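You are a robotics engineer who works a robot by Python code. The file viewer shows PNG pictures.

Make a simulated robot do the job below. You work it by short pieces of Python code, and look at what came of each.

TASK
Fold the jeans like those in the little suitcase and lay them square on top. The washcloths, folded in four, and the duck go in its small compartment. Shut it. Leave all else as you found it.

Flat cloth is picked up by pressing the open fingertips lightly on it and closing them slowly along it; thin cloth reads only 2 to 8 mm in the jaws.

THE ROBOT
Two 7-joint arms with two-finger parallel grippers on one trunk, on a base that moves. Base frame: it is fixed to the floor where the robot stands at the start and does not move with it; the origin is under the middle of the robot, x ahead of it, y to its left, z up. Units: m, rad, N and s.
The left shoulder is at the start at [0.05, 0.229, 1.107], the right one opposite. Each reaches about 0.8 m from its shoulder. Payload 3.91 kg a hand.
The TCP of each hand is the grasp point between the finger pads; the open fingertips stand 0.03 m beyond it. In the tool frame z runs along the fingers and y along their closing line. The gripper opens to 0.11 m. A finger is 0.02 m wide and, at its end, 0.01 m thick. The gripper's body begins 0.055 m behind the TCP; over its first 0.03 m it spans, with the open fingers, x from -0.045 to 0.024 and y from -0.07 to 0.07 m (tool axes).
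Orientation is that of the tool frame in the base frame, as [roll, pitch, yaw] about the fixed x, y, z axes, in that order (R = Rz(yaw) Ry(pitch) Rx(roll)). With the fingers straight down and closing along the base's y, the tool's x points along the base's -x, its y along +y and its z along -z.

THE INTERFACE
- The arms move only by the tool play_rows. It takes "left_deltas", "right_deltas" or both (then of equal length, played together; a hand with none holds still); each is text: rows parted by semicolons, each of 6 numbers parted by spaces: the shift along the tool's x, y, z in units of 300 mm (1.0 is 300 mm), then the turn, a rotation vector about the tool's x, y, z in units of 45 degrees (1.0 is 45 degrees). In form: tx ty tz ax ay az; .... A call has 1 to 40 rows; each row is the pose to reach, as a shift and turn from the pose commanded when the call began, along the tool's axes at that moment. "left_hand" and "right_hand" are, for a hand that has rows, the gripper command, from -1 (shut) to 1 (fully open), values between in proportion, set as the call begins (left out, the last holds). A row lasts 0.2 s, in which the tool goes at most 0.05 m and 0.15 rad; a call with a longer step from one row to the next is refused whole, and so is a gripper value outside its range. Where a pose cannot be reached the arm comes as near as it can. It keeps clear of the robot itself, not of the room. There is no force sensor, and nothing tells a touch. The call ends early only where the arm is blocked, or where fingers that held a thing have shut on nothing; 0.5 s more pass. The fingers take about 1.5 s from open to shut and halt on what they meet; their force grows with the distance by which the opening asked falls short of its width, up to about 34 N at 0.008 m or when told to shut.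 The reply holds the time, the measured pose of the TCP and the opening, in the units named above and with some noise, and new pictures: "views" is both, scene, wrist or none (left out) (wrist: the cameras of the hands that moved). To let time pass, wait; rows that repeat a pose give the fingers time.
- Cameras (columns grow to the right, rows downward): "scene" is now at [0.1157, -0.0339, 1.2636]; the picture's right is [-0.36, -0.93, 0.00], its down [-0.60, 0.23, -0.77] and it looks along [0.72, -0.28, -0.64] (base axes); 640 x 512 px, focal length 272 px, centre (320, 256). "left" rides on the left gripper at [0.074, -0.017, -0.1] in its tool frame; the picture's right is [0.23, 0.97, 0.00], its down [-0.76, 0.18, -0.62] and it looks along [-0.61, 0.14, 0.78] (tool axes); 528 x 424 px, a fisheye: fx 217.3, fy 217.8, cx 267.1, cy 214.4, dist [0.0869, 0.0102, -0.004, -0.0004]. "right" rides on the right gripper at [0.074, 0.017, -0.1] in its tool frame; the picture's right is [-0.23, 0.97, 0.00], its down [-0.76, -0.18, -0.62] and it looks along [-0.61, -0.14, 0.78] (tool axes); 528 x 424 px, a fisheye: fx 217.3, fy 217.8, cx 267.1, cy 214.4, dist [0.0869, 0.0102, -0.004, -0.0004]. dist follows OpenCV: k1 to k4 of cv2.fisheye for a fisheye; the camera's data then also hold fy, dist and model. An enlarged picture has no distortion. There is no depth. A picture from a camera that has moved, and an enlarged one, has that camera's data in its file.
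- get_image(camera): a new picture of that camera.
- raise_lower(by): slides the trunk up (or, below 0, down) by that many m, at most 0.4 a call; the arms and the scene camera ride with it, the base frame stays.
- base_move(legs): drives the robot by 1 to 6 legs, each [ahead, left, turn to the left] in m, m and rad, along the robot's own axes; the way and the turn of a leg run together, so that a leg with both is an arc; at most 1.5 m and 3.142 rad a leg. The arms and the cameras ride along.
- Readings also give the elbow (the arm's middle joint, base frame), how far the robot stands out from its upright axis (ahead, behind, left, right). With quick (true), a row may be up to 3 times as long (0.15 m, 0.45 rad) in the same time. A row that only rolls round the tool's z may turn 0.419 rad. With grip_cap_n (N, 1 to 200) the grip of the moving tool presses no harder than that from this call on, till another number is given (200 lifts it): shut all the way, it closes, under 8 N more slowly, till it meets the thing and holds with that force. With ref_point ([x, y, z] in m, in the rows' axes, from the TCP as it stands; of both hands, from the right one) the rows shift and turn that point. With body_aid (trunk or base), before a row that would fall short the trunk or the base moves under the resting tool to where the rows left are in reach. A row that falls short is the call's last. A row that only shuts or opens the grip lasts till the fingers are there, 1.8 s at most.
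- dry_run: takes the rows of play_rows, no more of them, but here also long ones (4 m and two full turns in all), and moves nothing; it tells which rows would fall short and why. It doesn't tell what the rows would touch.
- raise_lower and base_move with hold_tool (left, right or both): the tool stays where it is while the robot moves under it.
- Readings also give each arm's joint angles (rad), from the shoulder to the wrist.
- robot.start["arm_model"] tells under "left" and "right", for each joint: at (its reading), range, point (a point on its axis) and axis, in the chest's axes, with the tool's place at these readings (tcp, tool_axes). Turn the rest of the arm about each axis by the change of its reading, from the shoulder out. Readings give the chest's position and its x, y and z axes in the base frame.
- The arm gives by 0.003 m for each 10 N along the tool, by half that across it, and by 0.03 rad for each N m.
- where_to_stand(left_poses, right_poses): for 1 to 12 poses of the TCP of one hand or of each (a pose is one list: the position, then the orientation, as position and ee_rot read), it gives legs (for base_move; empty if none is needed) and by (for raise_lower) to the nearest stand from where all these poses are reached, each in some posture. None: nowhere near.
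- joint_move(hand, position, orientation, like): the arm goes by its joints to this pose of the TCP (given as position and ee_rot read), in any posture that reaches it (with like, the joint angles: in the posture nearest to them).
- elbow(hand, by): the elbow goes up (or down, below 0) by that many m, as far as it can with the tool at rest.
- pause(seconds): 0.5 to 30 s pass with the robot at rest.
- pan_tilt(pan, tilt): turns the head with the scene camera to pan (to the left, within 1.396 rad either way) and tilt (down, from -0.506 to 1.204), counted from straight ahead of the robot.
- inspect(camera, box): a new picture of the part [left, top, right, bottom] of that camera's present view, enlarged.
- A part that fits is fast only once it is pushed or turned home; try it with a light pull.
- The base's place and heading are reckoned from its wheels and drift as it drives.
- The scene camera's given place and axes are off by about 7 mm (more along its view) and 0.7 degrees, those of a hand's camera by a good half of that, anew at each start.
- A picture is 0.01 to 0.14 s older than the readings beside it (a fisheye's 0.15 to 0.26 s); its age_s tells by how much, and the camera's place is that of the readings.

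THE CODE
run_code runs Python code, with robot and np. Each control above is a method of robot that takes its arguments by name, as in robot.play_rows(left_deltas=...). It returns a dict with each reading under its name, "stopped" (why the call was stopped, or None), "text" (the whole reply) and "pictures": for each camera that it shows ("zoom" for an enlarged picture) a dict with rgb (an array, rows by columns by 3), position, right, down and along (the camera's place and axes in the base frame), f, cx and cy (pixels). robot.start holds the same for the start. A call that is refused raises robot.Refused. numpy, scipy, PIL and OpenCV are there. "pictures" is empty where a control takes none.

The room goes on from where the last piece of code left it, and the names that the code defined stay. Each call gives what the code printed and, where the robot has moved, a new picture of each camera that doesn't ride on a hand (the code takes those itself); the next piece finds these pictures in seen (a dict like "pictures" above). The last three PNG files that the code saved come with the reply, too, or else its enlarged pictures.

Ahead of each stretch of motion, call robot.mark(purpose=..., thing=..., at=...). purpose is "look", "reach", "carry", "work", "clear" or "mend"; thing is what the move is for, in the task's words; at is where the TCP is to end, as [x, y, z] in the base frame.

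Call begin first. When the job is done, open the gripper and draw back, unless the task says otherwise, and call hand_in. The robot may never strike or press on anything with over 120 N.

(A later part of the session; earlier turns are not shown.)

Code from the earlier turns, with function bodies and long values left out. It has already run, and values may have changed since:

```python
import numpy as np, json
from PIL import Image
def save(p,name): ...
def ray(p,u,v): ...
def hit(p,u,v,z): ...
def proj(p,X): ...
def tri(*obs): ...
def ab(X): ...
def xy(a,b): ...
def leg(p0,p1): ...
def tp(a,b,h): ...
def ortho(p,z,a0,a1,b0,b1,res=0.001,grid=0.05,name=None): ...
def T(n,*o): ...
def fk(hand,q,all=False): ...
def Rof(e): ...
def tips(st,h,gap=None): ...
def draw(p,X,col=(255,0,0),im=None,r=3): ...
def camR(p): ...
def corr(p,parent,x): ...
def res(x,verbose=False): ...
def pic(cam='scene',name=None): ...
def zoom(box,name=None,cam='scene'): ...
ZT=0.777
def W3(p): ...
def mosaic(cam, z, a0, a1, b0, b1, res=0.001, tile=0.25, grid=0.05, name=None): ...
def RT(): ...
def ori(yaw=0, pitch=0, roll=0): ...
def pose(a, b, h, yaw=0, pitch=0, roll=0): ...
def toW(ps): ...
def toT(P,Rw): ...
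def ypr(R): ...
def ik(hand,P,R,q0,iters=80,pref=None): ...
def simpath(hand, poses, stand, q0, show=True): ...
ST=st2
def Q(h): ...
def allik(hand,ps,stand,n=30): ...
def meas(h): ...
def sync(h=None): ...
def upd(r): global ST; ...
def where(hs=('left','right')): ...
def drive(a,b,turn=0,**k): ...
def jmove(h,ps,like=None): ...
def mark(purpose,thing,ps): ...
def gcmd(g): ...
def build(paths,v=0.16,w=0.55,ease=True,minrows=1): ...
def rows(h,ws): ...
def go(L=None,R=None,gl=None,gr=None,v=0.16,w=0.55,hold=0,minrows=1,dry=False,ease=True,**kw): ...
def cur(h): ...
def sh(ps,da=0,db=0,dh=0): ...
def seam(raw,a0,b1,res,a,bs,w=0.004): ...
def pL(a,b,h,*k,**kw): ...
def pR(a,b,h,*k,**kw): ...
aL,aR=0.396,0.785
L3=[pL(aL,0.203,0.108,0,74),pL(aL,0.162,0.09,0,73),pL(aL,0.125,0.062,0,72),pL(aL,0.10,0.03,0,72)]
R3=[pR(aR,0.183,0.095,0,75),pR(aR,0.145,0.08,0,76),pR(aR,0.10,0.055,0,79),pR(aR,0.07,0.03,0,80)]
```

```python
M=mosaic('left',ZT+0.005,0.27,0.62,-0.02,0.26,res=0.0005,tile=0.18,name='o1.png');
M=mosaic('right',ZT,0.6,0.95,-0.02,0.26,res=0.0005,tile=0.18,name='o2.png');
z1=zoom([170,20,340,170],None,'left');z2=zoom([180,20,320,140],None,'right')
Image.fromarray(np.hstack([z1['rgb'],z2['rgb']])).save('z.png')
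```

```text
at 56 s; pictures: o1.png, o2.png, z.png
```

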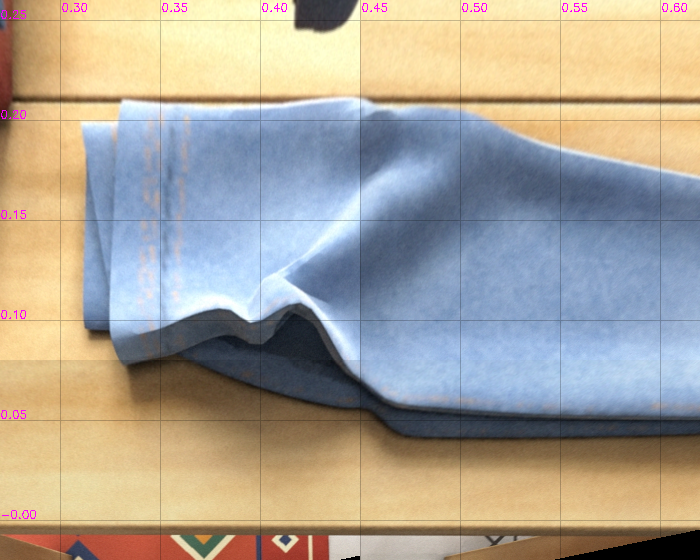

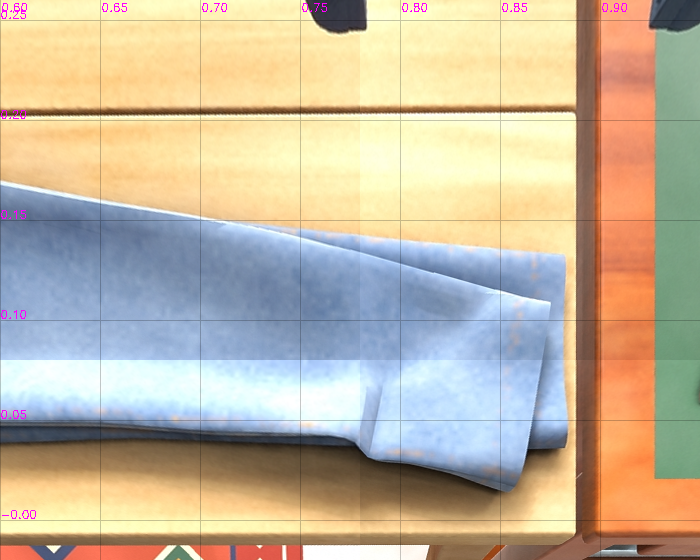

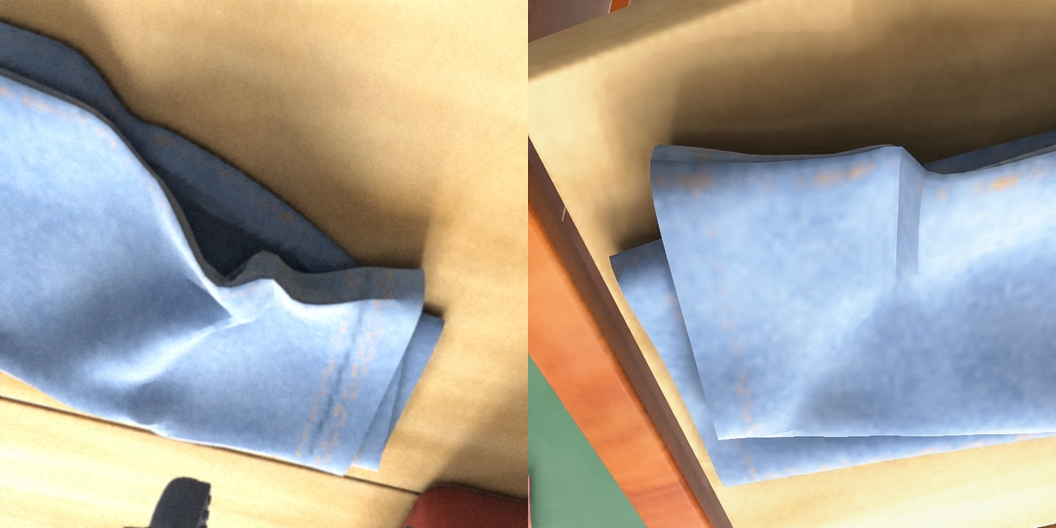

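```python
mark('work','jeans',pL(0.405,0.108,0.005))
r=go([pL(0.40,0.10,0.08,0,6),pL(0.405,0.108,0.03),pL(0.405,0.108,0.005)],[pR(0.79,0.053,0.08,0,6),pR(0.785,0.053,0.03),pR(0.785,0.053,0.005)],gl=0.08,gr=0.04,v=[0.14,0.12,0.05]);where()
pic('left','l.png');pic('right','r.png');
```

```text
left tip [0.4057 0.1075 0.0012] ypr [-0.1  0.   0.1] gap 0.0802 | off cmd mm [ 0.7 -0.5  1.2] rot [ 0.   0.1 -0.1] q [ 0.87  0.65 -1.25  1.61  1.02 -1.46  0.9 ]
right tip [ 0.7849  0.0529 -0.0049] ypr [-0.1  0.3 -0.1] gap 0.0402 | off cmd mm [-0.1 -0.1  1.1] rot [ 0.3 -0.1 -0.1] q [ 0.76  0.78 -1.23  1.82  0.96 -1.45  0.97]
chest [ 0.5845 -0.3437  1.203 ] turn -0.4 t 57.7
at 58 s; pictures: scene, l.png, r.png
```

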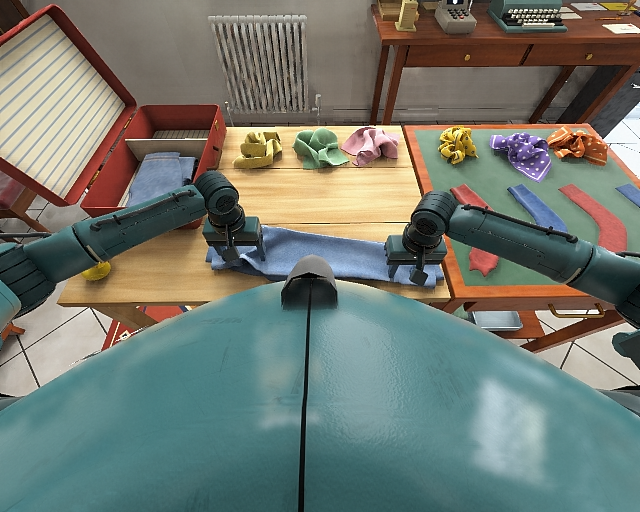

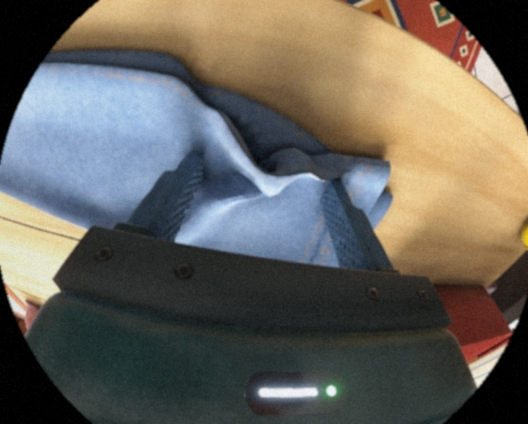

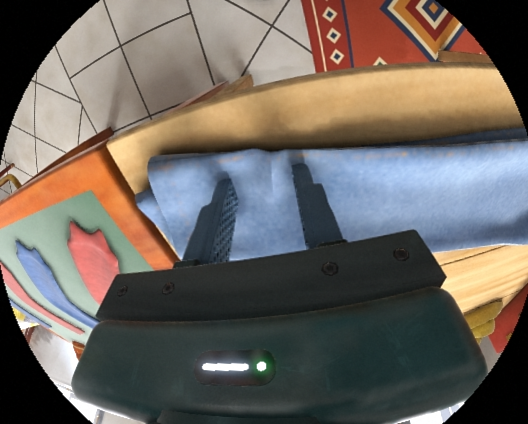

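```python
r=go([pL(0.391,0.108,0.005)],[pR(0.795,0.055,0.005)],gl=0.108,gr=0.06,v=0.03,hold=1);where()
pic('left','l.png');pic('right','r.png');zoom([190,200,460,310],'s.png');
```

```text
left tip [0.3946 0.1078 0.0019] ypr [-0.3  0.2 -0.1] gap 0.1076 | off cmd mm [ 3.6 -0.2  1.9] rot [ 0.2 -0.1 -0.3] q [ 0.87  0.68 -1.25  1.62  1.03 -1.45  0.88]
right tip [ 0.793   0.0544 -0.0043] ypr [0.  0.3 0.1] gap 0.0602 | off cmd mm [-2.  -0.6  1.7] rot [0.3 0.1 0. ] q [ 0.75  0.8  -1.22  1.82  0.98 -1.44  0.95]
chest [ 0.5847 -0.3436  1.2028] turn -0.4 t 58.6
at 59 s; pictures: scene, l.png, r.png, s.png
```

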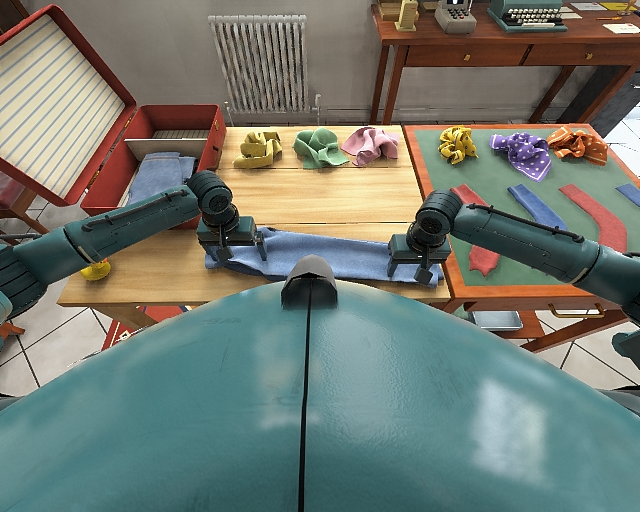

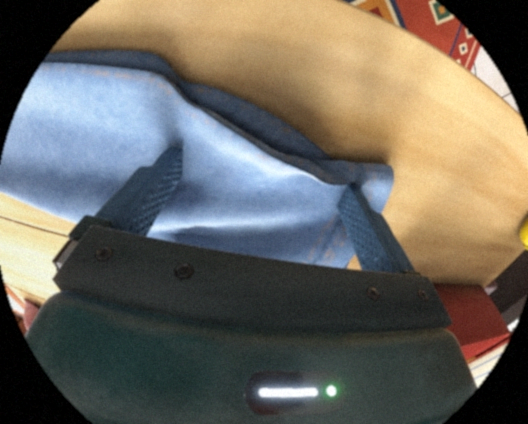

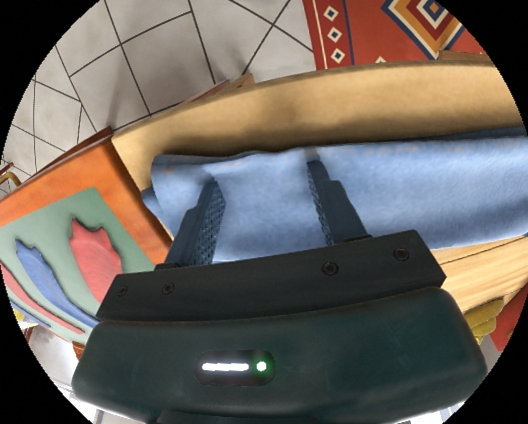

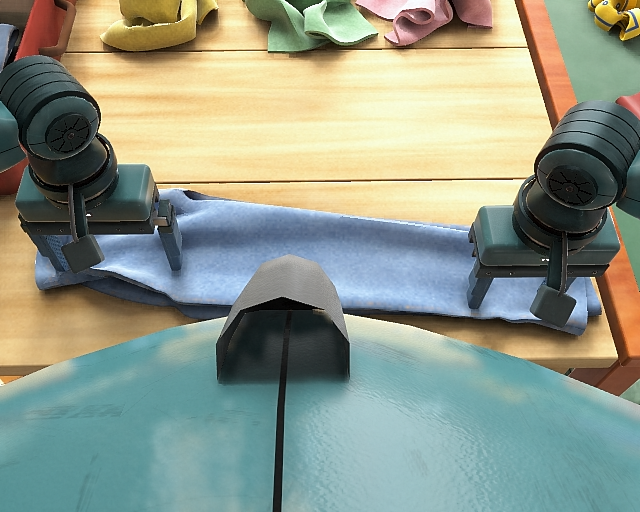

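```python
mark('reach','jeans',pR(0.865,0.08,0.0))
r=go([pL(0.393,0.108,0.035),pL(0.35,0.15,0.10)],[pR(0.794,0.055,0.035),pR(0.855,0.085,0.07)],v=0.14);where()
M=mosaic('left',ZT+0.003,0.25,0.6,-0.02,0.26,res=0.0005,tile=0.18,name='o1.png');
M=mosaic('right',ZT-0.005,0.62,0.97,-0.02,0.2,res=0.0005,tile=0.18,name='o2.png');
M=mosaic('scene',ZT+0.003,0.25,0.95,-0.02,0.3,res=0.0007,name='o3.png');
```

```text
left tip [0.35   0.1497 0.0953] ypr [ 0.  0. -0.] gap 0.1084 | off cmd mm [ 0.  -0.3  0.3] rot [ 0. -0.  0.] q [ 1.04  0.75 -1.16  1.59  1.19 -1.61  0.75]
right tip [0.8551 0.0849 0.0592] ypr [-0.1  0.2 -0. ] gap 0.0602 | off cmd mm [ 0.1 -0.1  0.2] rot [ 0.2 -0.  -0.1] q [ 0.84  0.94 -1.11  1.82  1.14 -1.52  0.79]
chest [ 0.5846 -0.3431  1.2029] turn -0.4 t 60.1
at 60 s; pictures: scene, o1.png, o2.png, o3.png
```

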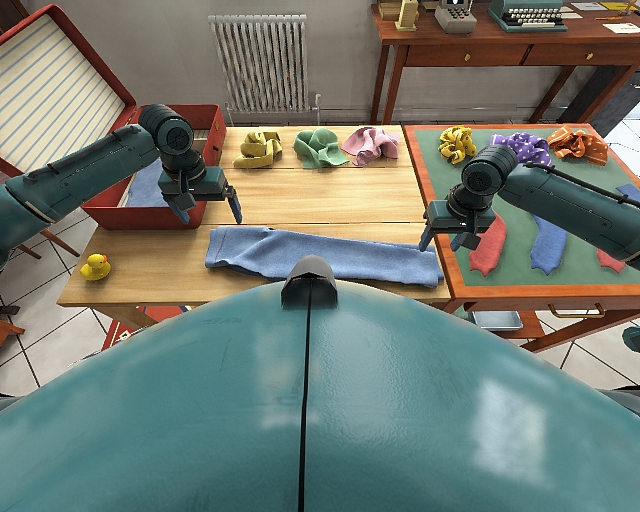

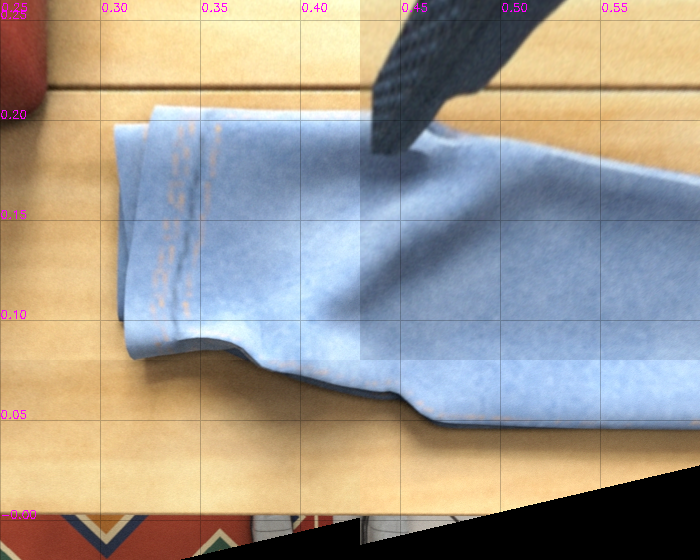

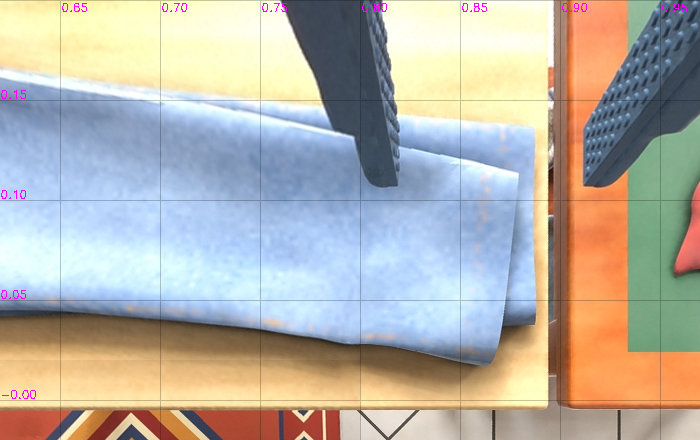

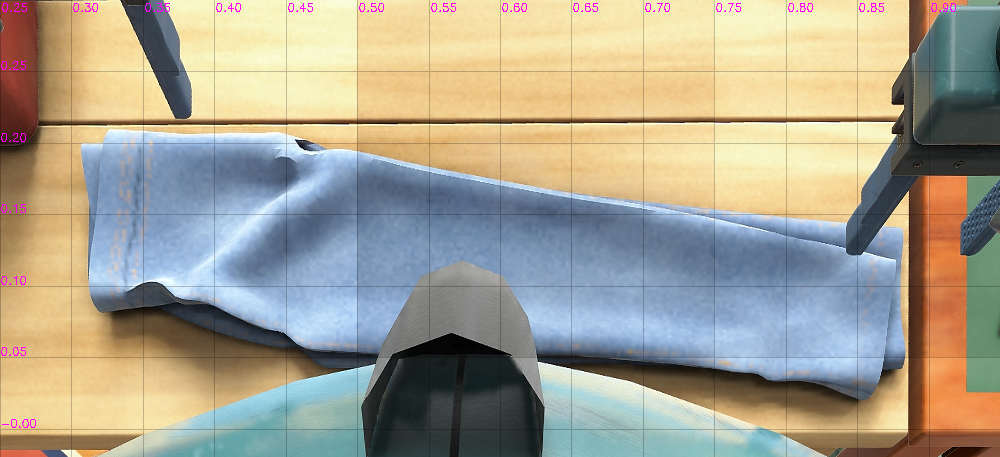

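```python
r=go(R=[pR(0.865,0.08,0.025,0,0,7),pR(0.864,0.08,0.0015,0,0,7)],gr=0.052,v=[0.1,0.04]);where(['right'])
zoom([170,110,370,260],'r.png','right');
```

```text
right tip [ 0.8644  0.08   -0.0072] ypr [-0.1  0.2  6.8] gap 0.0520 | off cmd mm [0.4 0.  2.3] rot [ 0.2 -0.2 -0.1] q [ 0.7   0.95 -1.1   1.68  1.17 -1.28  0.64]
chest [ 0.5842 -0.3436  1.2031] turn -0.4 t 61.4
at 61 s; pictures: scene, r.png
```

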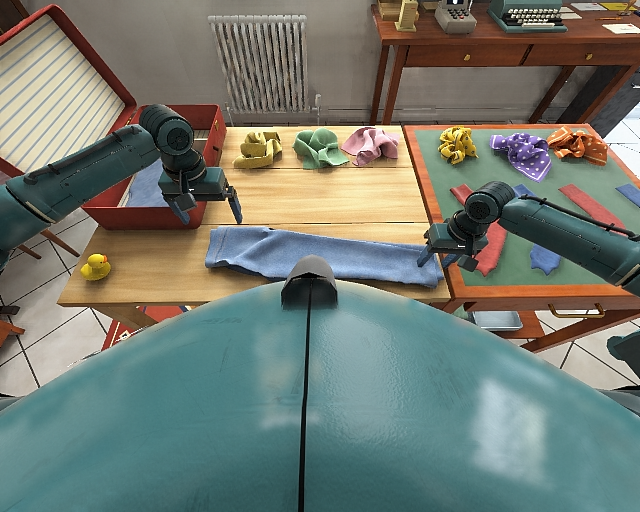

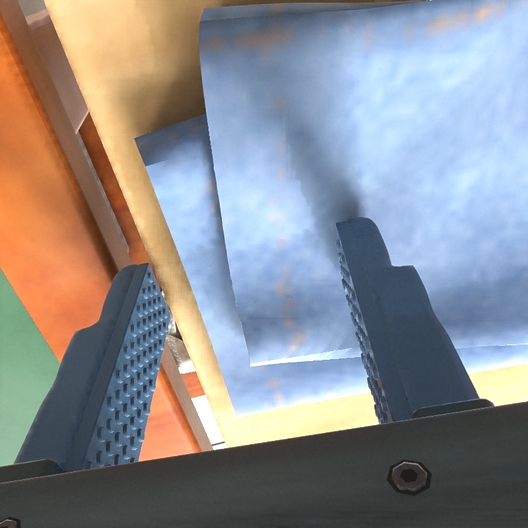

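```python
mark('work','jeans',pR(0.69,0.085,0.02))
r=go(R=[pR(0.854,0.08,0.003,0,0,11)],gr=0.03,v=0.04);where(['right'])
z1=zoom([170,110,370,260],None,'right')
save(z1,'r.png')
```

```text
right tip [ 0.8576  0.0805 -0.0059] ypr [-0.1  0.  10.4] gap 0.0308 | off cmd mm [3.6 0.5 2.1] rot [-0.  -0.6 -0.1] q [ 0.71  0.96 -1.11  1.66  1.23 -1.24  0.61]
chest [ 0.5849 -0.3436  1.2031] turn -0.4 t 62.3
at 62 s; pictures: scene, r.png
```

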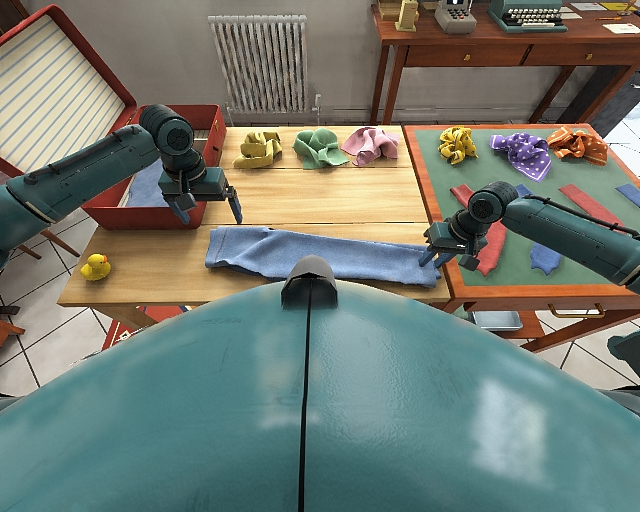

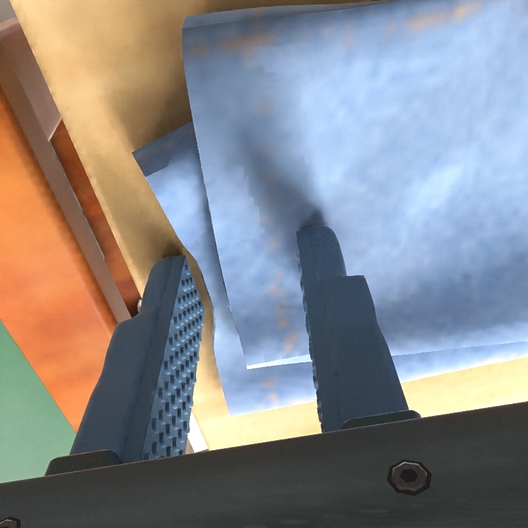

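```python
r=go(R=[pR(0.846,0.08,0.004,0,0,15)],gr=0.0,v=0.04,hold=2);where(['right'])
zoom([170,110,370,260],'r.png','right');zoom([390,225,470,295],'s.png');
```

```text
right tip [ 0.8452  0.0805 -0.0057] ypr [-0.1  0.  15.1] gap 0.0084 | off cmd mm [-0.8  0.5  1.3] rot [ 0.   0.1 -0.1] q [ 0.69  0.96 -1.08  1.65  1.3  -1.2   0.56]
chest [ 0.5844 -0.3432  1.2031] turn -0.4 t 63.2
at 63 s; pictures: scene, r.png, s.png
```

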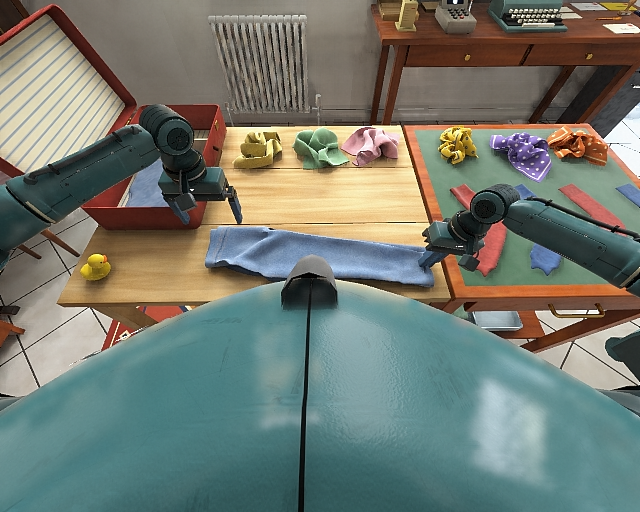

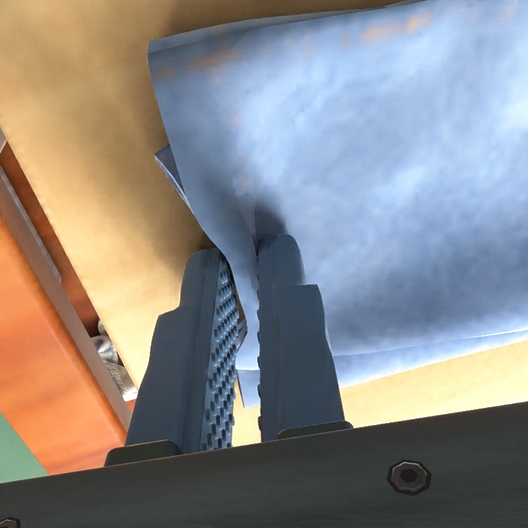

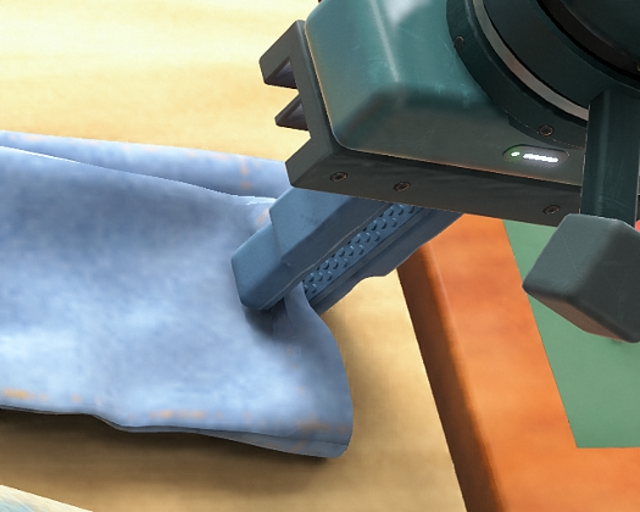

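```python
Rp=[pR(0.836,0.081,0.032,0,0,15),pR(0.803,0.085,0.060,0,0,2),pR(0.768,0.089,0.061,0,0,-15)]
r=go(R=Rp,v=0.08);where(['right'])
zoom([140,90,400,280],'r.png','right');zoom([350,205,470,305],'s.png');
```

```text
right tip [0.7683 0.0885 0.0497] ypr [ -0.2   0.  -15.3] gap 0.0080 | off cmd mm [ 0.3 -0.5 -0.3] rot [-0.  -0.3 -0.2] q [ 0.95  0.57 -1.29  1.72  0.93 -1.8   1.06]
chest [ 0.5846 -0.3431  1.2031] turn -0.4 t 65.3
at 65 s; pictures: scene, r.png, s.png
```

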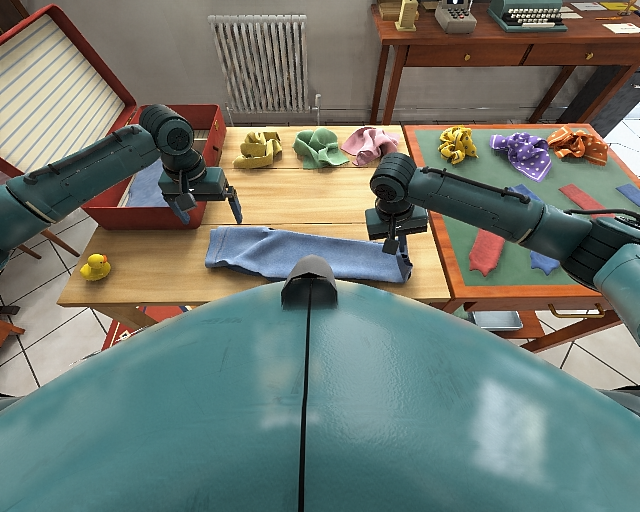

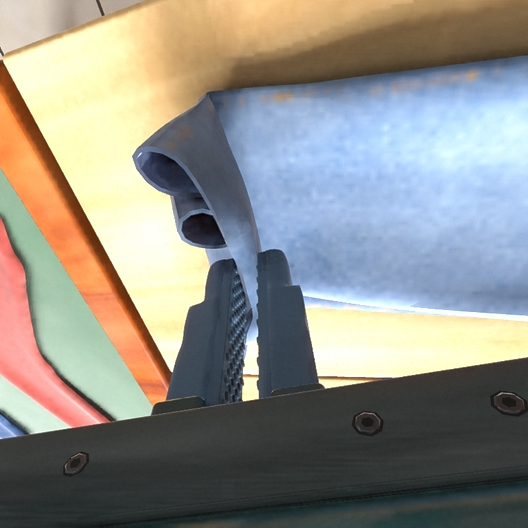

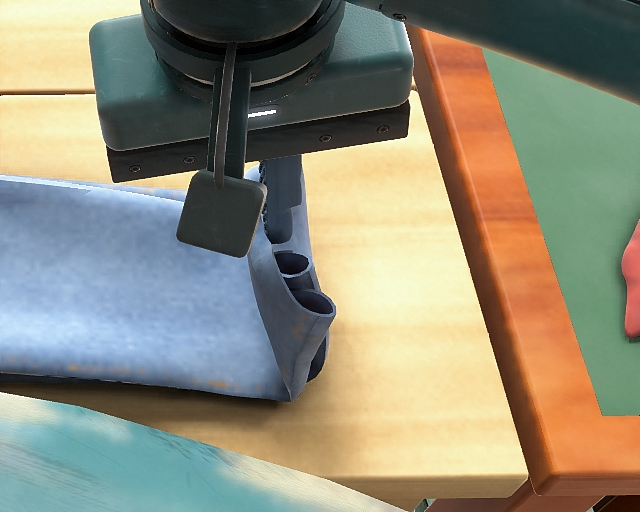

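```python
Rp=[pR(0.738,0.092,0.042,0,0,-28),pR(0.720,0.094,0.022,0,0,-36)]
print(go(R=Rp,dry=True));simpath('right',Rp,(0.585,-0.343,1.203),Q('right'))
r=go(R=Rp,v=0.07);where(['right'])
zoom([140,90,400,280],'r.png','right');zoom([330,205,450,305],'s.png');
```

```text
every row is in reach
r [0.738 0.092 0.031] [ -0.   0. -28.] err 0.0002 [ 1.02  0.35 -1.48  1.52  0.87 -1.9   1.16] elb [ 0.9  -0.04  0.27]
r [0.72  0.094 0.011] [ -0.   0. -36.] err 0.0002 [ 1.06  0.19 -1.63  1.32  0.89 -1.9   1.2 ] elb [ 0.85 -0.02  0.27]
right tip [0.7208 0.0945 0.011 ] ypr [ -0.1   0.2 -36.1] gap 0.0072 | off cmd mm [ 0.8  0.5 -0. ] rot [ 0.2 -0.1 -0.1] q [ 1.1   0.18 -1.69  1.32  0.94 -1.87  1.23]
chest [ 0.5843 -0.3427  1.2029] turn -0.4 t 66.7
at 67 s; pictures: scene, r.png, s.png
```

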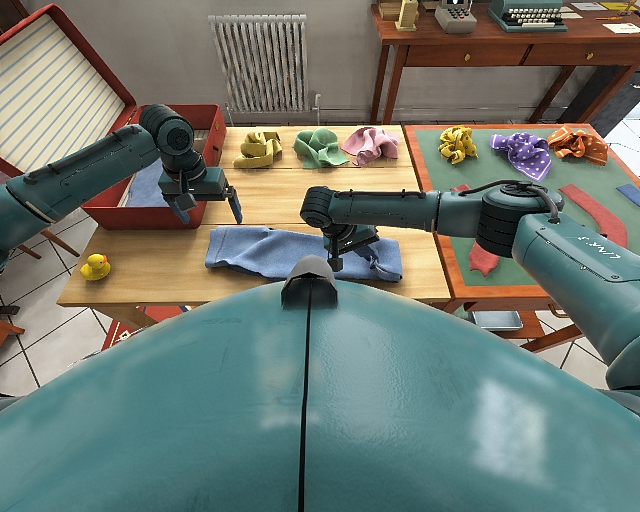

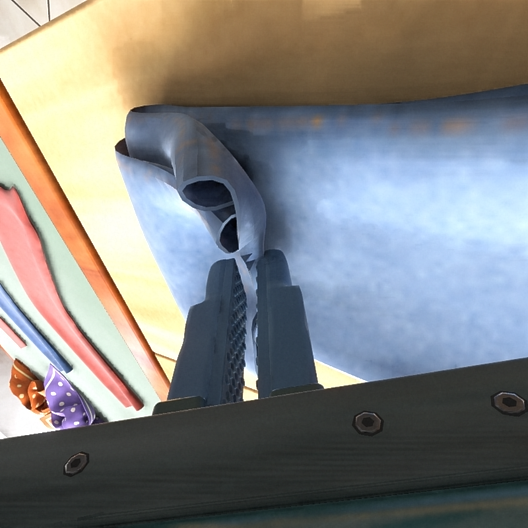

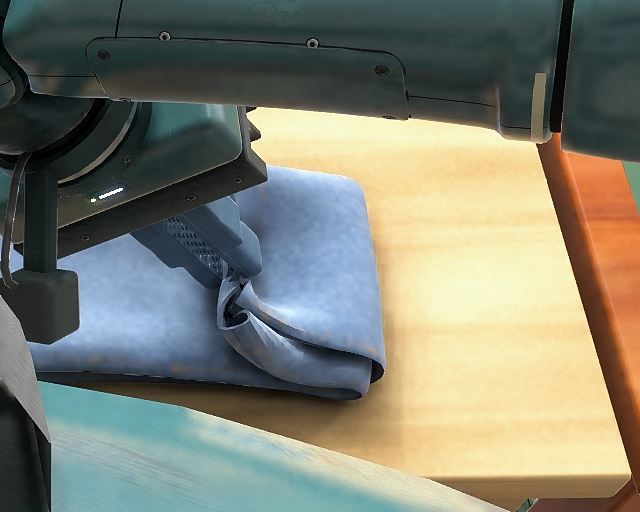

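```python
mark('clear','jeans',pR(0.80,0.08,0.14))
r=go(R=[pR(0.714,0.094,0.024,0,0,-34)],gr=0.028,v=0.03,hold=1)
r=go(R=[pR(0.675,0.094,0.024,0,0,-25),pR(0.665,0.094,0.05,0,0,-20),pR(0.73,0.09,0.12,0,0,-5),pR(0.80,0.08,0.14,0,0,0)],v=[0.07,0.1,0.18,0.18]);where(['right'])
M=mosaic('right',ZT,0.58,0.88,-0.02,0.2,res=0.0005,tile=0.18,name='o2.png');
M=mosaic('scene',ZT+0.005,0.25,0.95,-0.02,0.3,res=0.0007,name='o3.png');
```

```text
right tip [0.7999 0.0801 0.1291] ypr [-0.1  0.2  0. ] gap 0.0282 | off cmd mm [-0.1  0.1  0.1] rot [ 0.2  0.  -0.1] q [ 1.1   0.87 -1.24  1.93  1.28 -1.63  0.99]
chest [ 0.5845 -0.3427  1.2027] turn -0.4 t 70.0
at 70 s; pictures: scene, o2.png, o3.png
```

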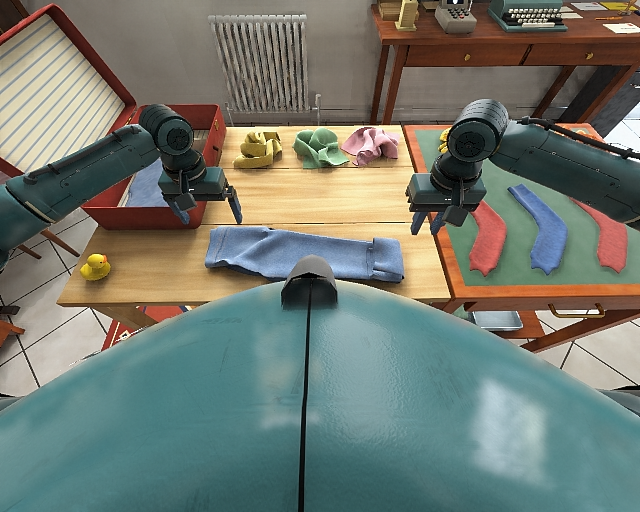

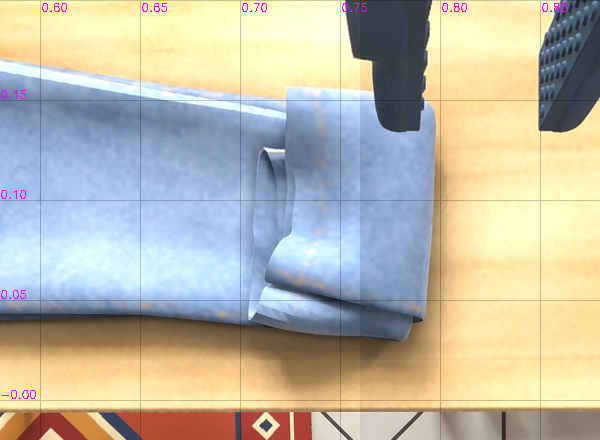

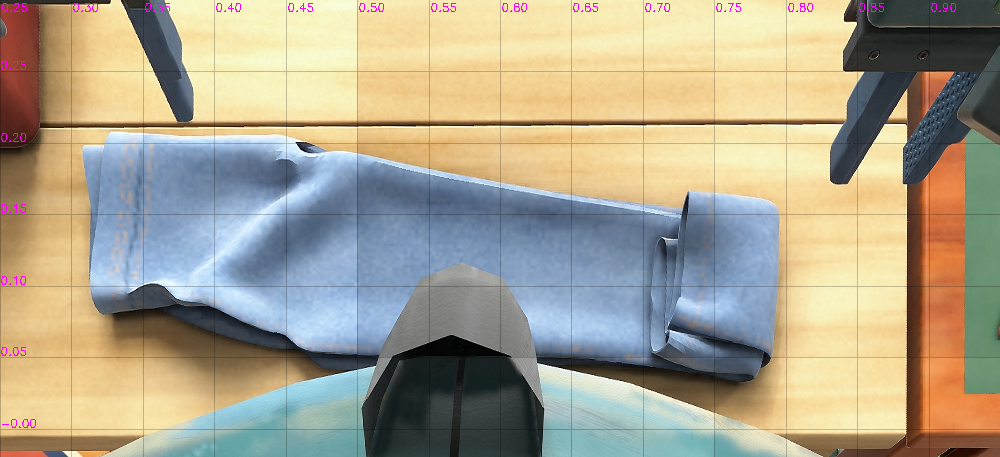

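```python
mark('reach','jeans',pL(0.327,0.143,0.0))
r=go(L=[pL(0.33,0.143,0.04,0,0,-7),pL(0.328,0.143,0.0025,0,0,-7)],gl=0.052,v=[0.1,0.05]);where(['left'])
zoom([170,110,370,260],'r.png','left');zoom([170,190,290,290],'s.png');
```

```text
left tip [ 0.3283  0.1429 -0.0008] ypr [-0.1  0.  -6.8] gap 0.0516 | off cmd mm [ 0.3 -0.1  1.7] rot [ 0.   0.2 -0.1] q [ 0.85  0.78 -1.14  1.44  1.2  -1.34  0.57]
chest [ 0.5849 -0.3434  1.2029] turn -0.4 t 71.7
at 72 s; pictures: scene, r.png, s.png
```

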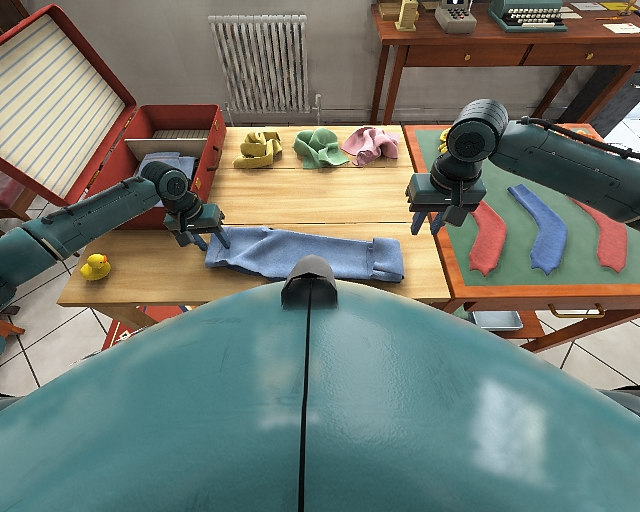

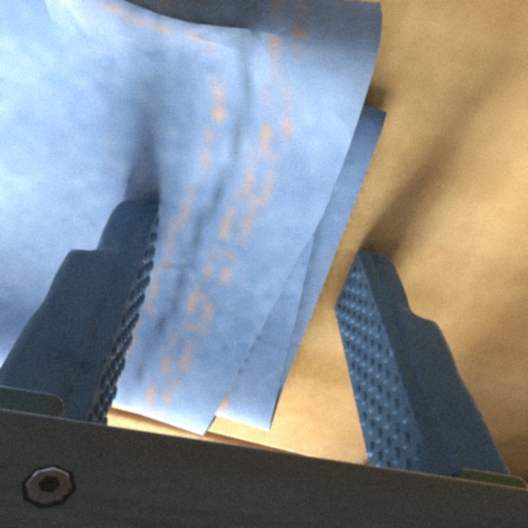

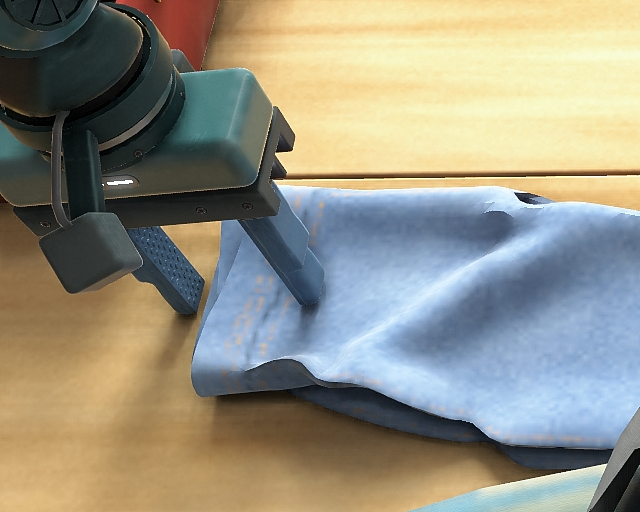

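```python
mark('work','jeans',pL(0.76,0.135,0.04))
r=go(L=[pL(0.338,0.143,0.003,0,0,-11)],gl=0.03,v=0.04)
r=go(L=[pL(0.346,0.143,0.004,0,0,-15)],gl=0.0,v=0.04,hold=2);where(['left'])
z1=zoom([170,110,370,260],None,'left')
r=go(L=[pL(0.356,0.143,0.05,0,0,-18),pL(0.385,0.143,0.11,0,0,-18)],v=0.1);where(['left'])
z2=zoom([130,60,410,280],None,'left');Image.fromarray(np.hstack([z1['rgb'],z2['rgb']])).save('r.png');zoom([170,170,320,290],'s.png');
```

```text
left tip [0.3473 0.1428 0.0006] ypr [ -0.1   0.  -15.3] gap 0.0086 | off cmd mm [ 1.3 -0.2  1.6] rot [-0.  -0.3 -0.1] q [ 0.83  0.79 -1.12  1.42  1.33 -1.26  0.5 ]
chest [ 0.5849 -0.3431  1.203 ] turn -0.4 t 73.7
left tip [0.3851 0.142  0.1051] ypr [ -0.2  -0.1 -18.1] gap 0.0084 | off cmd mm [ 0.1 -1.   0.1] rot [-0.1 -0.1 -0.2] q [ 0.94  0.82 -1.03  1.62  1.41 -1.44  0.67]
chest [ 0.5848 -0.3428  1.203 ] turn -0.4 t 75.3
at 75 s; pictures: scene, r.png, s.png
```

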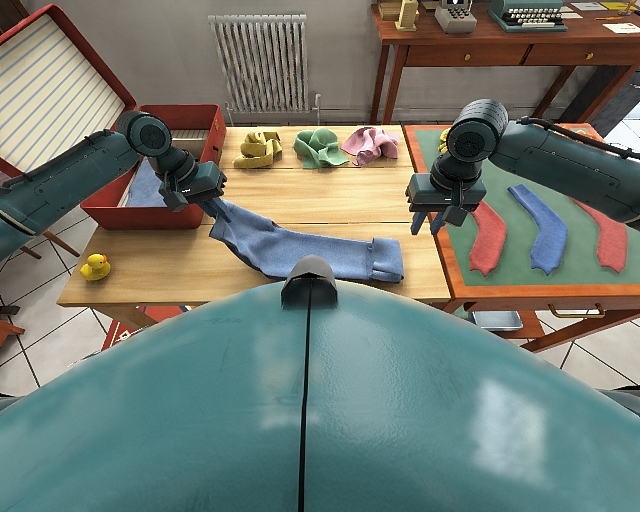

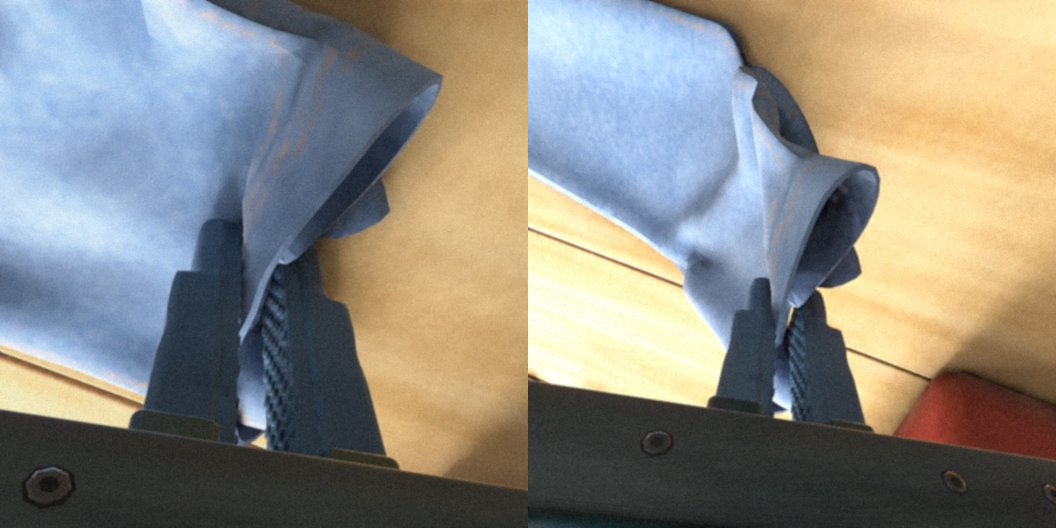

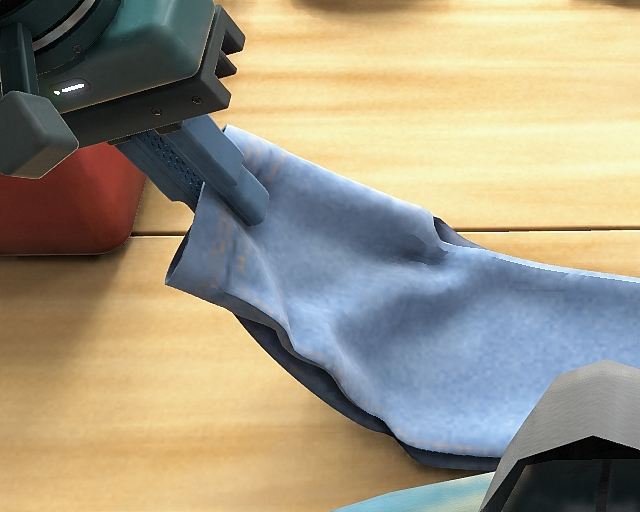

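```python
r=drive(0.625,-0.21,-0.4,hold_tool='left');where();sync()
Lp=[pL(0.45,0.142,0.165,0,0,-14),pL(0.555,0.14,0.195,0,0,-2),pL(0.66,0.137,0.165,0,0,12),pL(0.73,0.133,0.10,0,0,20),pL(0.758,0.13,0.055,0,0,24)]
c=cur('right');Rend=pR(1.04,0.14,0.2)
Rp=[(c[0]+(Rend[0]-c[0])*t,Rend[1]) for t in (0.3,0.65,0.9,0.98,1.0)]
simpath('left',Lp,tuple(ab(ST['chest position'])),Q('left'))
print(go(Lp,Rp,dry=True))
```

```text
left tip [0.3867 0.143  0.105 ] ypr [ -0.3   0.  -18.2] gap 0.0084 | off cmd mm [1.7 0.  0. ] rot [-0.  -0.2 -0.3] q [ 0.74  1.22 -1.02  2.13  1.44 -1.27  0.81]
right tip [0.8346 0.2123 0.1292] ypr [-0.2  0.2 -0.1] gap 0.0282 | off cmd mm [ 34.6 132.3   0.2] rot [ 0.2 -0.1 -0.2] q [ 1.11  0.87 -1.24  1.93  1.28 -1.64  1.  ]
chest [ 0.6189 -0.2106  1.2024] turn -0.3 t 78.8
l [0.45  0.142 0.16 ] [ -0.   0. -14.] err 0.0000 [ 0.92  0.99 -1.02  2.22  1.4  -1.54  1.12] elb [ 0.14 -0.01  0.32]
l [0.555 0.14  0.19 ] [-0.  0. -2.] err 0.0001 [ 1.17  0.48 -1.21  2.09  1.34 -1.85  1.51] elb [0.26 0.1  0.32]
l [0.66  0.137 0.16 ] [-0.  0. 12.] err 0.0001 [ 1.29  0.01 -1.46  1.68  1.31 -1.91  1.64] elb [0.41 0.14 0.34]
l [0.73  0.133 0.095] [-0.  0. 20.] err 0.0001 [ 1.23 -0.32 -1.64  1.22  1.25 -1.85  1.56] elb [0.51 0.11 0.33]
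l [0.758 0.13  0.05 ] [-0.  0. 24.] err 0.0733 [ 1.03 -0.36 -1.57  0.93  0.98 -1.9   1.42] elb [0.52 0.08 0.28]
left hand would fall short: row 14, 15 (row 14: joint 2 at its end (1 is at the shoulder); short by 0.01 m and 0.017 rad; no clear posture reaches the last pose from here; it does with the base 0.0 m ahead and -0.1 to the left; it does with the tool turned by [-0.297, -0.436, 0.0] rad about the base axes; with body_aid the robot looks for a place from which the rows are in reach)
at 79 s; pictures: scene
```

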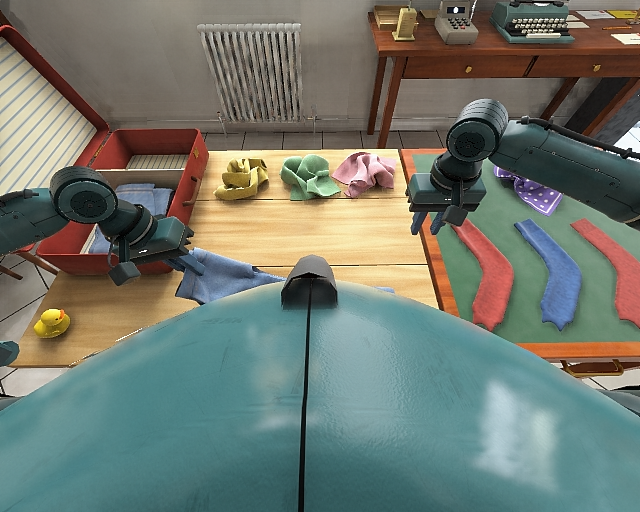

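```python
for stand in [(0.69,-0.21,1.2),(0.73,-0.22,1.2)]:
    simpath('left',[cur('left')]+Lp+[pL(0.80,0.11,0.06,0,0,20),pL(0.775,0.11,0.012,0,0,20),pL(0.75,0.11,0.012,0,0,30)],stand,Q('left'))
```

```text
l [0.3867 0.143  0.105 ] [ -0.   0. -18.] err 0.0000 [ 0.69  1.39 -0.99  2.04  1.59 -1.21  0.55] elb [ 0.16 -0.1   0.37]
l [0.45  0.142 0.16 ] [ -0.   0. -14.] err 0.0000 [ 0.85  1.22 -0.94  2.2   1.5  -1.47  0.89] elb [ 0.18 -0.06  0.35]
l [0.555 0.14  0.19 ] [-0.  0. -2.] err 0.0001 [ 1.11  0.72 -1.11  2.2   1.37 -1.85  1.37] elb [0.27 0.06 0.32]
l [0.66  0.137 0.16 ] [-0.  0. 12.] err 0.0000 [ 1.32  0.24 -1.48  1.9   1.36 -1.88  1.64] elb [0.41 0.14 0.35]
l [0.73  0.133 0.095] [-0.  0. 20.] err 0.0001 [ 1.28 -0.08 -1.67  1.53  1.3  -1.84  1.64] elb [0.51 0.13 0.33]
l [0.758 0.13  0.05 ] [-0.  0. 24.] err 0.0000 [ 1.21 -0.24 -1.77  1.28  1.27 -1.79  1.59] elb [0.55 0.12 0.32]
l [0.8   0.11  0.055] [-0.  0. 20.] err 0.0001 [ 1.19 -0.33 -1.74  1.24  1.26 -1.77  1.62] elb [0.58 0.11 0.31]
l [0.775 0.11  0.007] [-0.  0. 20.] err 0.0000 [ 1.12 -0.26 -1.81  1.25  1.2  -1.69  1.61] elb [0.56 0.1  0.29]
l [0.75  0.11  0.007] [-0.  0. 30.] err 0.0001 [ 1.11 -0.31 -1.87  1.16  1.23 -1.8   1.59] elb [0.57 0.1  0.29]
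l [0.3867 0.143  0.105 ] [ -0.   0. -18.] err 0.0000 [ 0.69  1.43 -0.98  1.94  1.66 -1.21  0.4 ] elb [ 0.2  -0.12  0.38]
l [0.45  0.142 0.16 ] [ -0.   0. -14.] err 0.0000 [ 0.83  1.31 -0.92  2.12  1.56 -1.44  0.74] elb [ 0.21 -0.09  0.37]
l [0.555 0.14  0.19 ] [-0.  0. -2.] err 0.0001 [ 1.07  0.84 -1.05  2.2   1.39 -1.83  1.24] elb [0.28 0.03 0.33]
l [0.66  0.137 0.16 ] [-0.  0. 12.] err 0.0000 [ 1.28  0.37 -1.43  1.96  1.33 -1.91  1.56] elb [0.41 0.11 0.34]
l [0.73  0.133 0.095] [-0.  0. 20.] err 0.0002 [ 1.25  0.05 -1.63  1.64  1.26 -1.87  1.61] elb [0.51 0.12 0.32]
l [0.758 0.13  0.05 ] [-0.  0. 24.] err 0.0000 [ 1.2  -0.1  -1.74  1.42  1.23 -1.82  1.58] elb [0.55 0.11 0.31]
l [0.8   0.11  0.055] [-0.  0. 20.] err 0.0000 [ 1.2  -0.19 -1.72  1.39  1.24 -1.78  1.63] elb [0.58 0.11 0.31]
l [0.775 0.11  0.007] [-0.  0. 20.] err 0.0000 [ 1.13 -0.13 -1.8   1.39  1.18 -1.69  1.61] elb [0.56 0.1  0.29]
l [0.75  0.11  0.007] [-0.  0. 30.] err 0.0000 [ 1.14 -0.18 -1.86  1.31  1.22 -1.8   1.61] elb [0.57 0.1  0.29]
at 79 s; pictures: none, as the robot has not moved
```

```python
r=drive(0.705,-0.215,-0.3,hold_tool='left');where();sync()
c=cur('right');Rend=pR(1.07,0.14,0.2)
Rp=[(c[0]+(Rend[0]-c[0])*t,Rend[1]) for t in (0.3,0.65,0.9,0.98,1.0)]
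print(go(Lp,Rp,dry=True))
r=go(Lp,Rp,v=[0.15,0.15,0.15,0.13,0.08]);where()
pic('left','l.png');pic('right','r.png');
```

```text
STOPPED: stopped in leg 1: the robot was blocked (the scanner: something stands in the base's way); the commanded pose is now the measured one
left tip [0.3869 0.1436 0.1053] ypr [ -0.2  -0.1 -18.1] gap 0.0084 | off cmd mm [0.3 0.6 0.3] rot [-0.1  0.1  0.1] q [ 0.73  1.25 -1.01  2.12  1.46 -1.26  0.76]
right tip [0.8477 0.2118 0.1289] ypr [-0.2  0.2 -0.1] gap 0.0282 | off cmd mm [13.1 -0.5 -0.3] rot [0. 0. 0.] q [ 1.11  0.87 -1.24  1.93  1.28 -1.64  1.  ]
chest [ 0.6321 -0.2109  1.2023] turn -0.1 t 81.5
left hand would fall short: row 15 (row 15: the arm would meet the robot's body; short by 0.011 m and 0.017 rad; the last pose is in reach with the trunk moved by -0.15 m; with body_aid the robot looks for a place from which the rows are in reach)
left tip [0.7539 0.1307 0.0592] ypr [ 0.   0.  22.9] gap 0.0080 | off cmd mm [-4.1  0.7  9.2] rot [ 0.  -1.1  0. ] q [ 1.16 -0.41 -1.7   1.04  1.2  -1.82  1.5 ]
right tip [1.0697 0.1397 0.1891] ypr [-0.3  0.2 -0.1] gap 0.0282 | off cmd mm [-0.3 -0.3  0.1] rot [ 0.2 -0.1 -0.3] q [ 1.06  1.57 -1.11  1.99  1.55 -1.52  0.42]
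chest [ 0.632  -0.2109  1.2018] turn -0.1 t 85.3
at 85 s; pictures: scene, l.png, r.png
```

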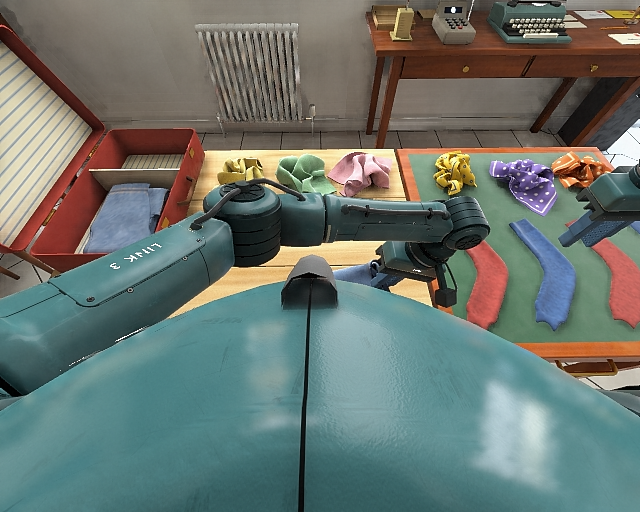

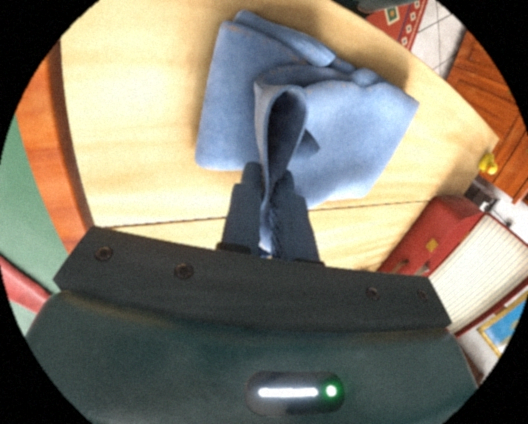

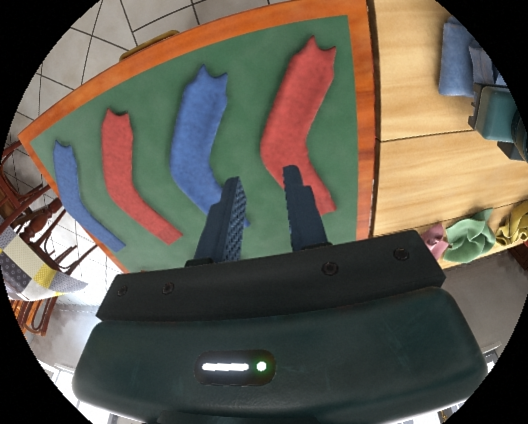

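```python
print(r['text'])
zoom([170,0,430,220],'l.png','left');zoom([400,0,528,150],'r.png','right');
M=mosaic('left',ZT+0.01,0.48,0.88,-0.02,0.26,res=0.0005,tile=0.2,name='o1.png');
```

```text
time_s: 85.3
left_position: [0.8996, -0.8297, 0.8638]
left_ee_rot: [2.742, 0.0, -2.185]
left_finger_gap: 0.008
left_joint angles: [1.162, -0.408, -1.695, 1.042, 1.197, -1.822, 1.503]
left_elbow: [0.6981, -0.7351, 1.0899]
left hand out of reach, approached as far as the arm can: row 17 (row 17: joint 2 at its end (1 is at the shoulder); short by 0.004 m and 0.0 rad)
right_position: [1.1533, -0.9977, 0.9961]
right_ee_rot: [-3.14, 0.004, -2.191]
right_finger_gap: 0.0282
right_joint angles: [1.059, 1.573, -1.112, 1.99, 1.546, -1.52, 0.419]
right_elbow: [1.0733, -1.288, 1.2012]
left joints allow a turn about the tool's z of: [4.538, -0.175]
right joints allow a turn about the tool's z of: [2.443, -3.316]
trunk travel left (down, up): [-0.422, 0.081]
robot x, y, heading: [0.5931, -1.0332, 0.955]
stands out: [0.4, 0.3, 0.3, 0.6]
chest position: [0.5936, -1.0319, 1.2018]
chest axes: [[0.5798, 0.8147, 0.0], [-0.8147, 0.5798, -0.0001], [-0.0001, 0.0, 1.0]]
head pan, tilt: [-0.002, 0.998]
at 85 s; pictures: l.png, r.png, o1.png
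```

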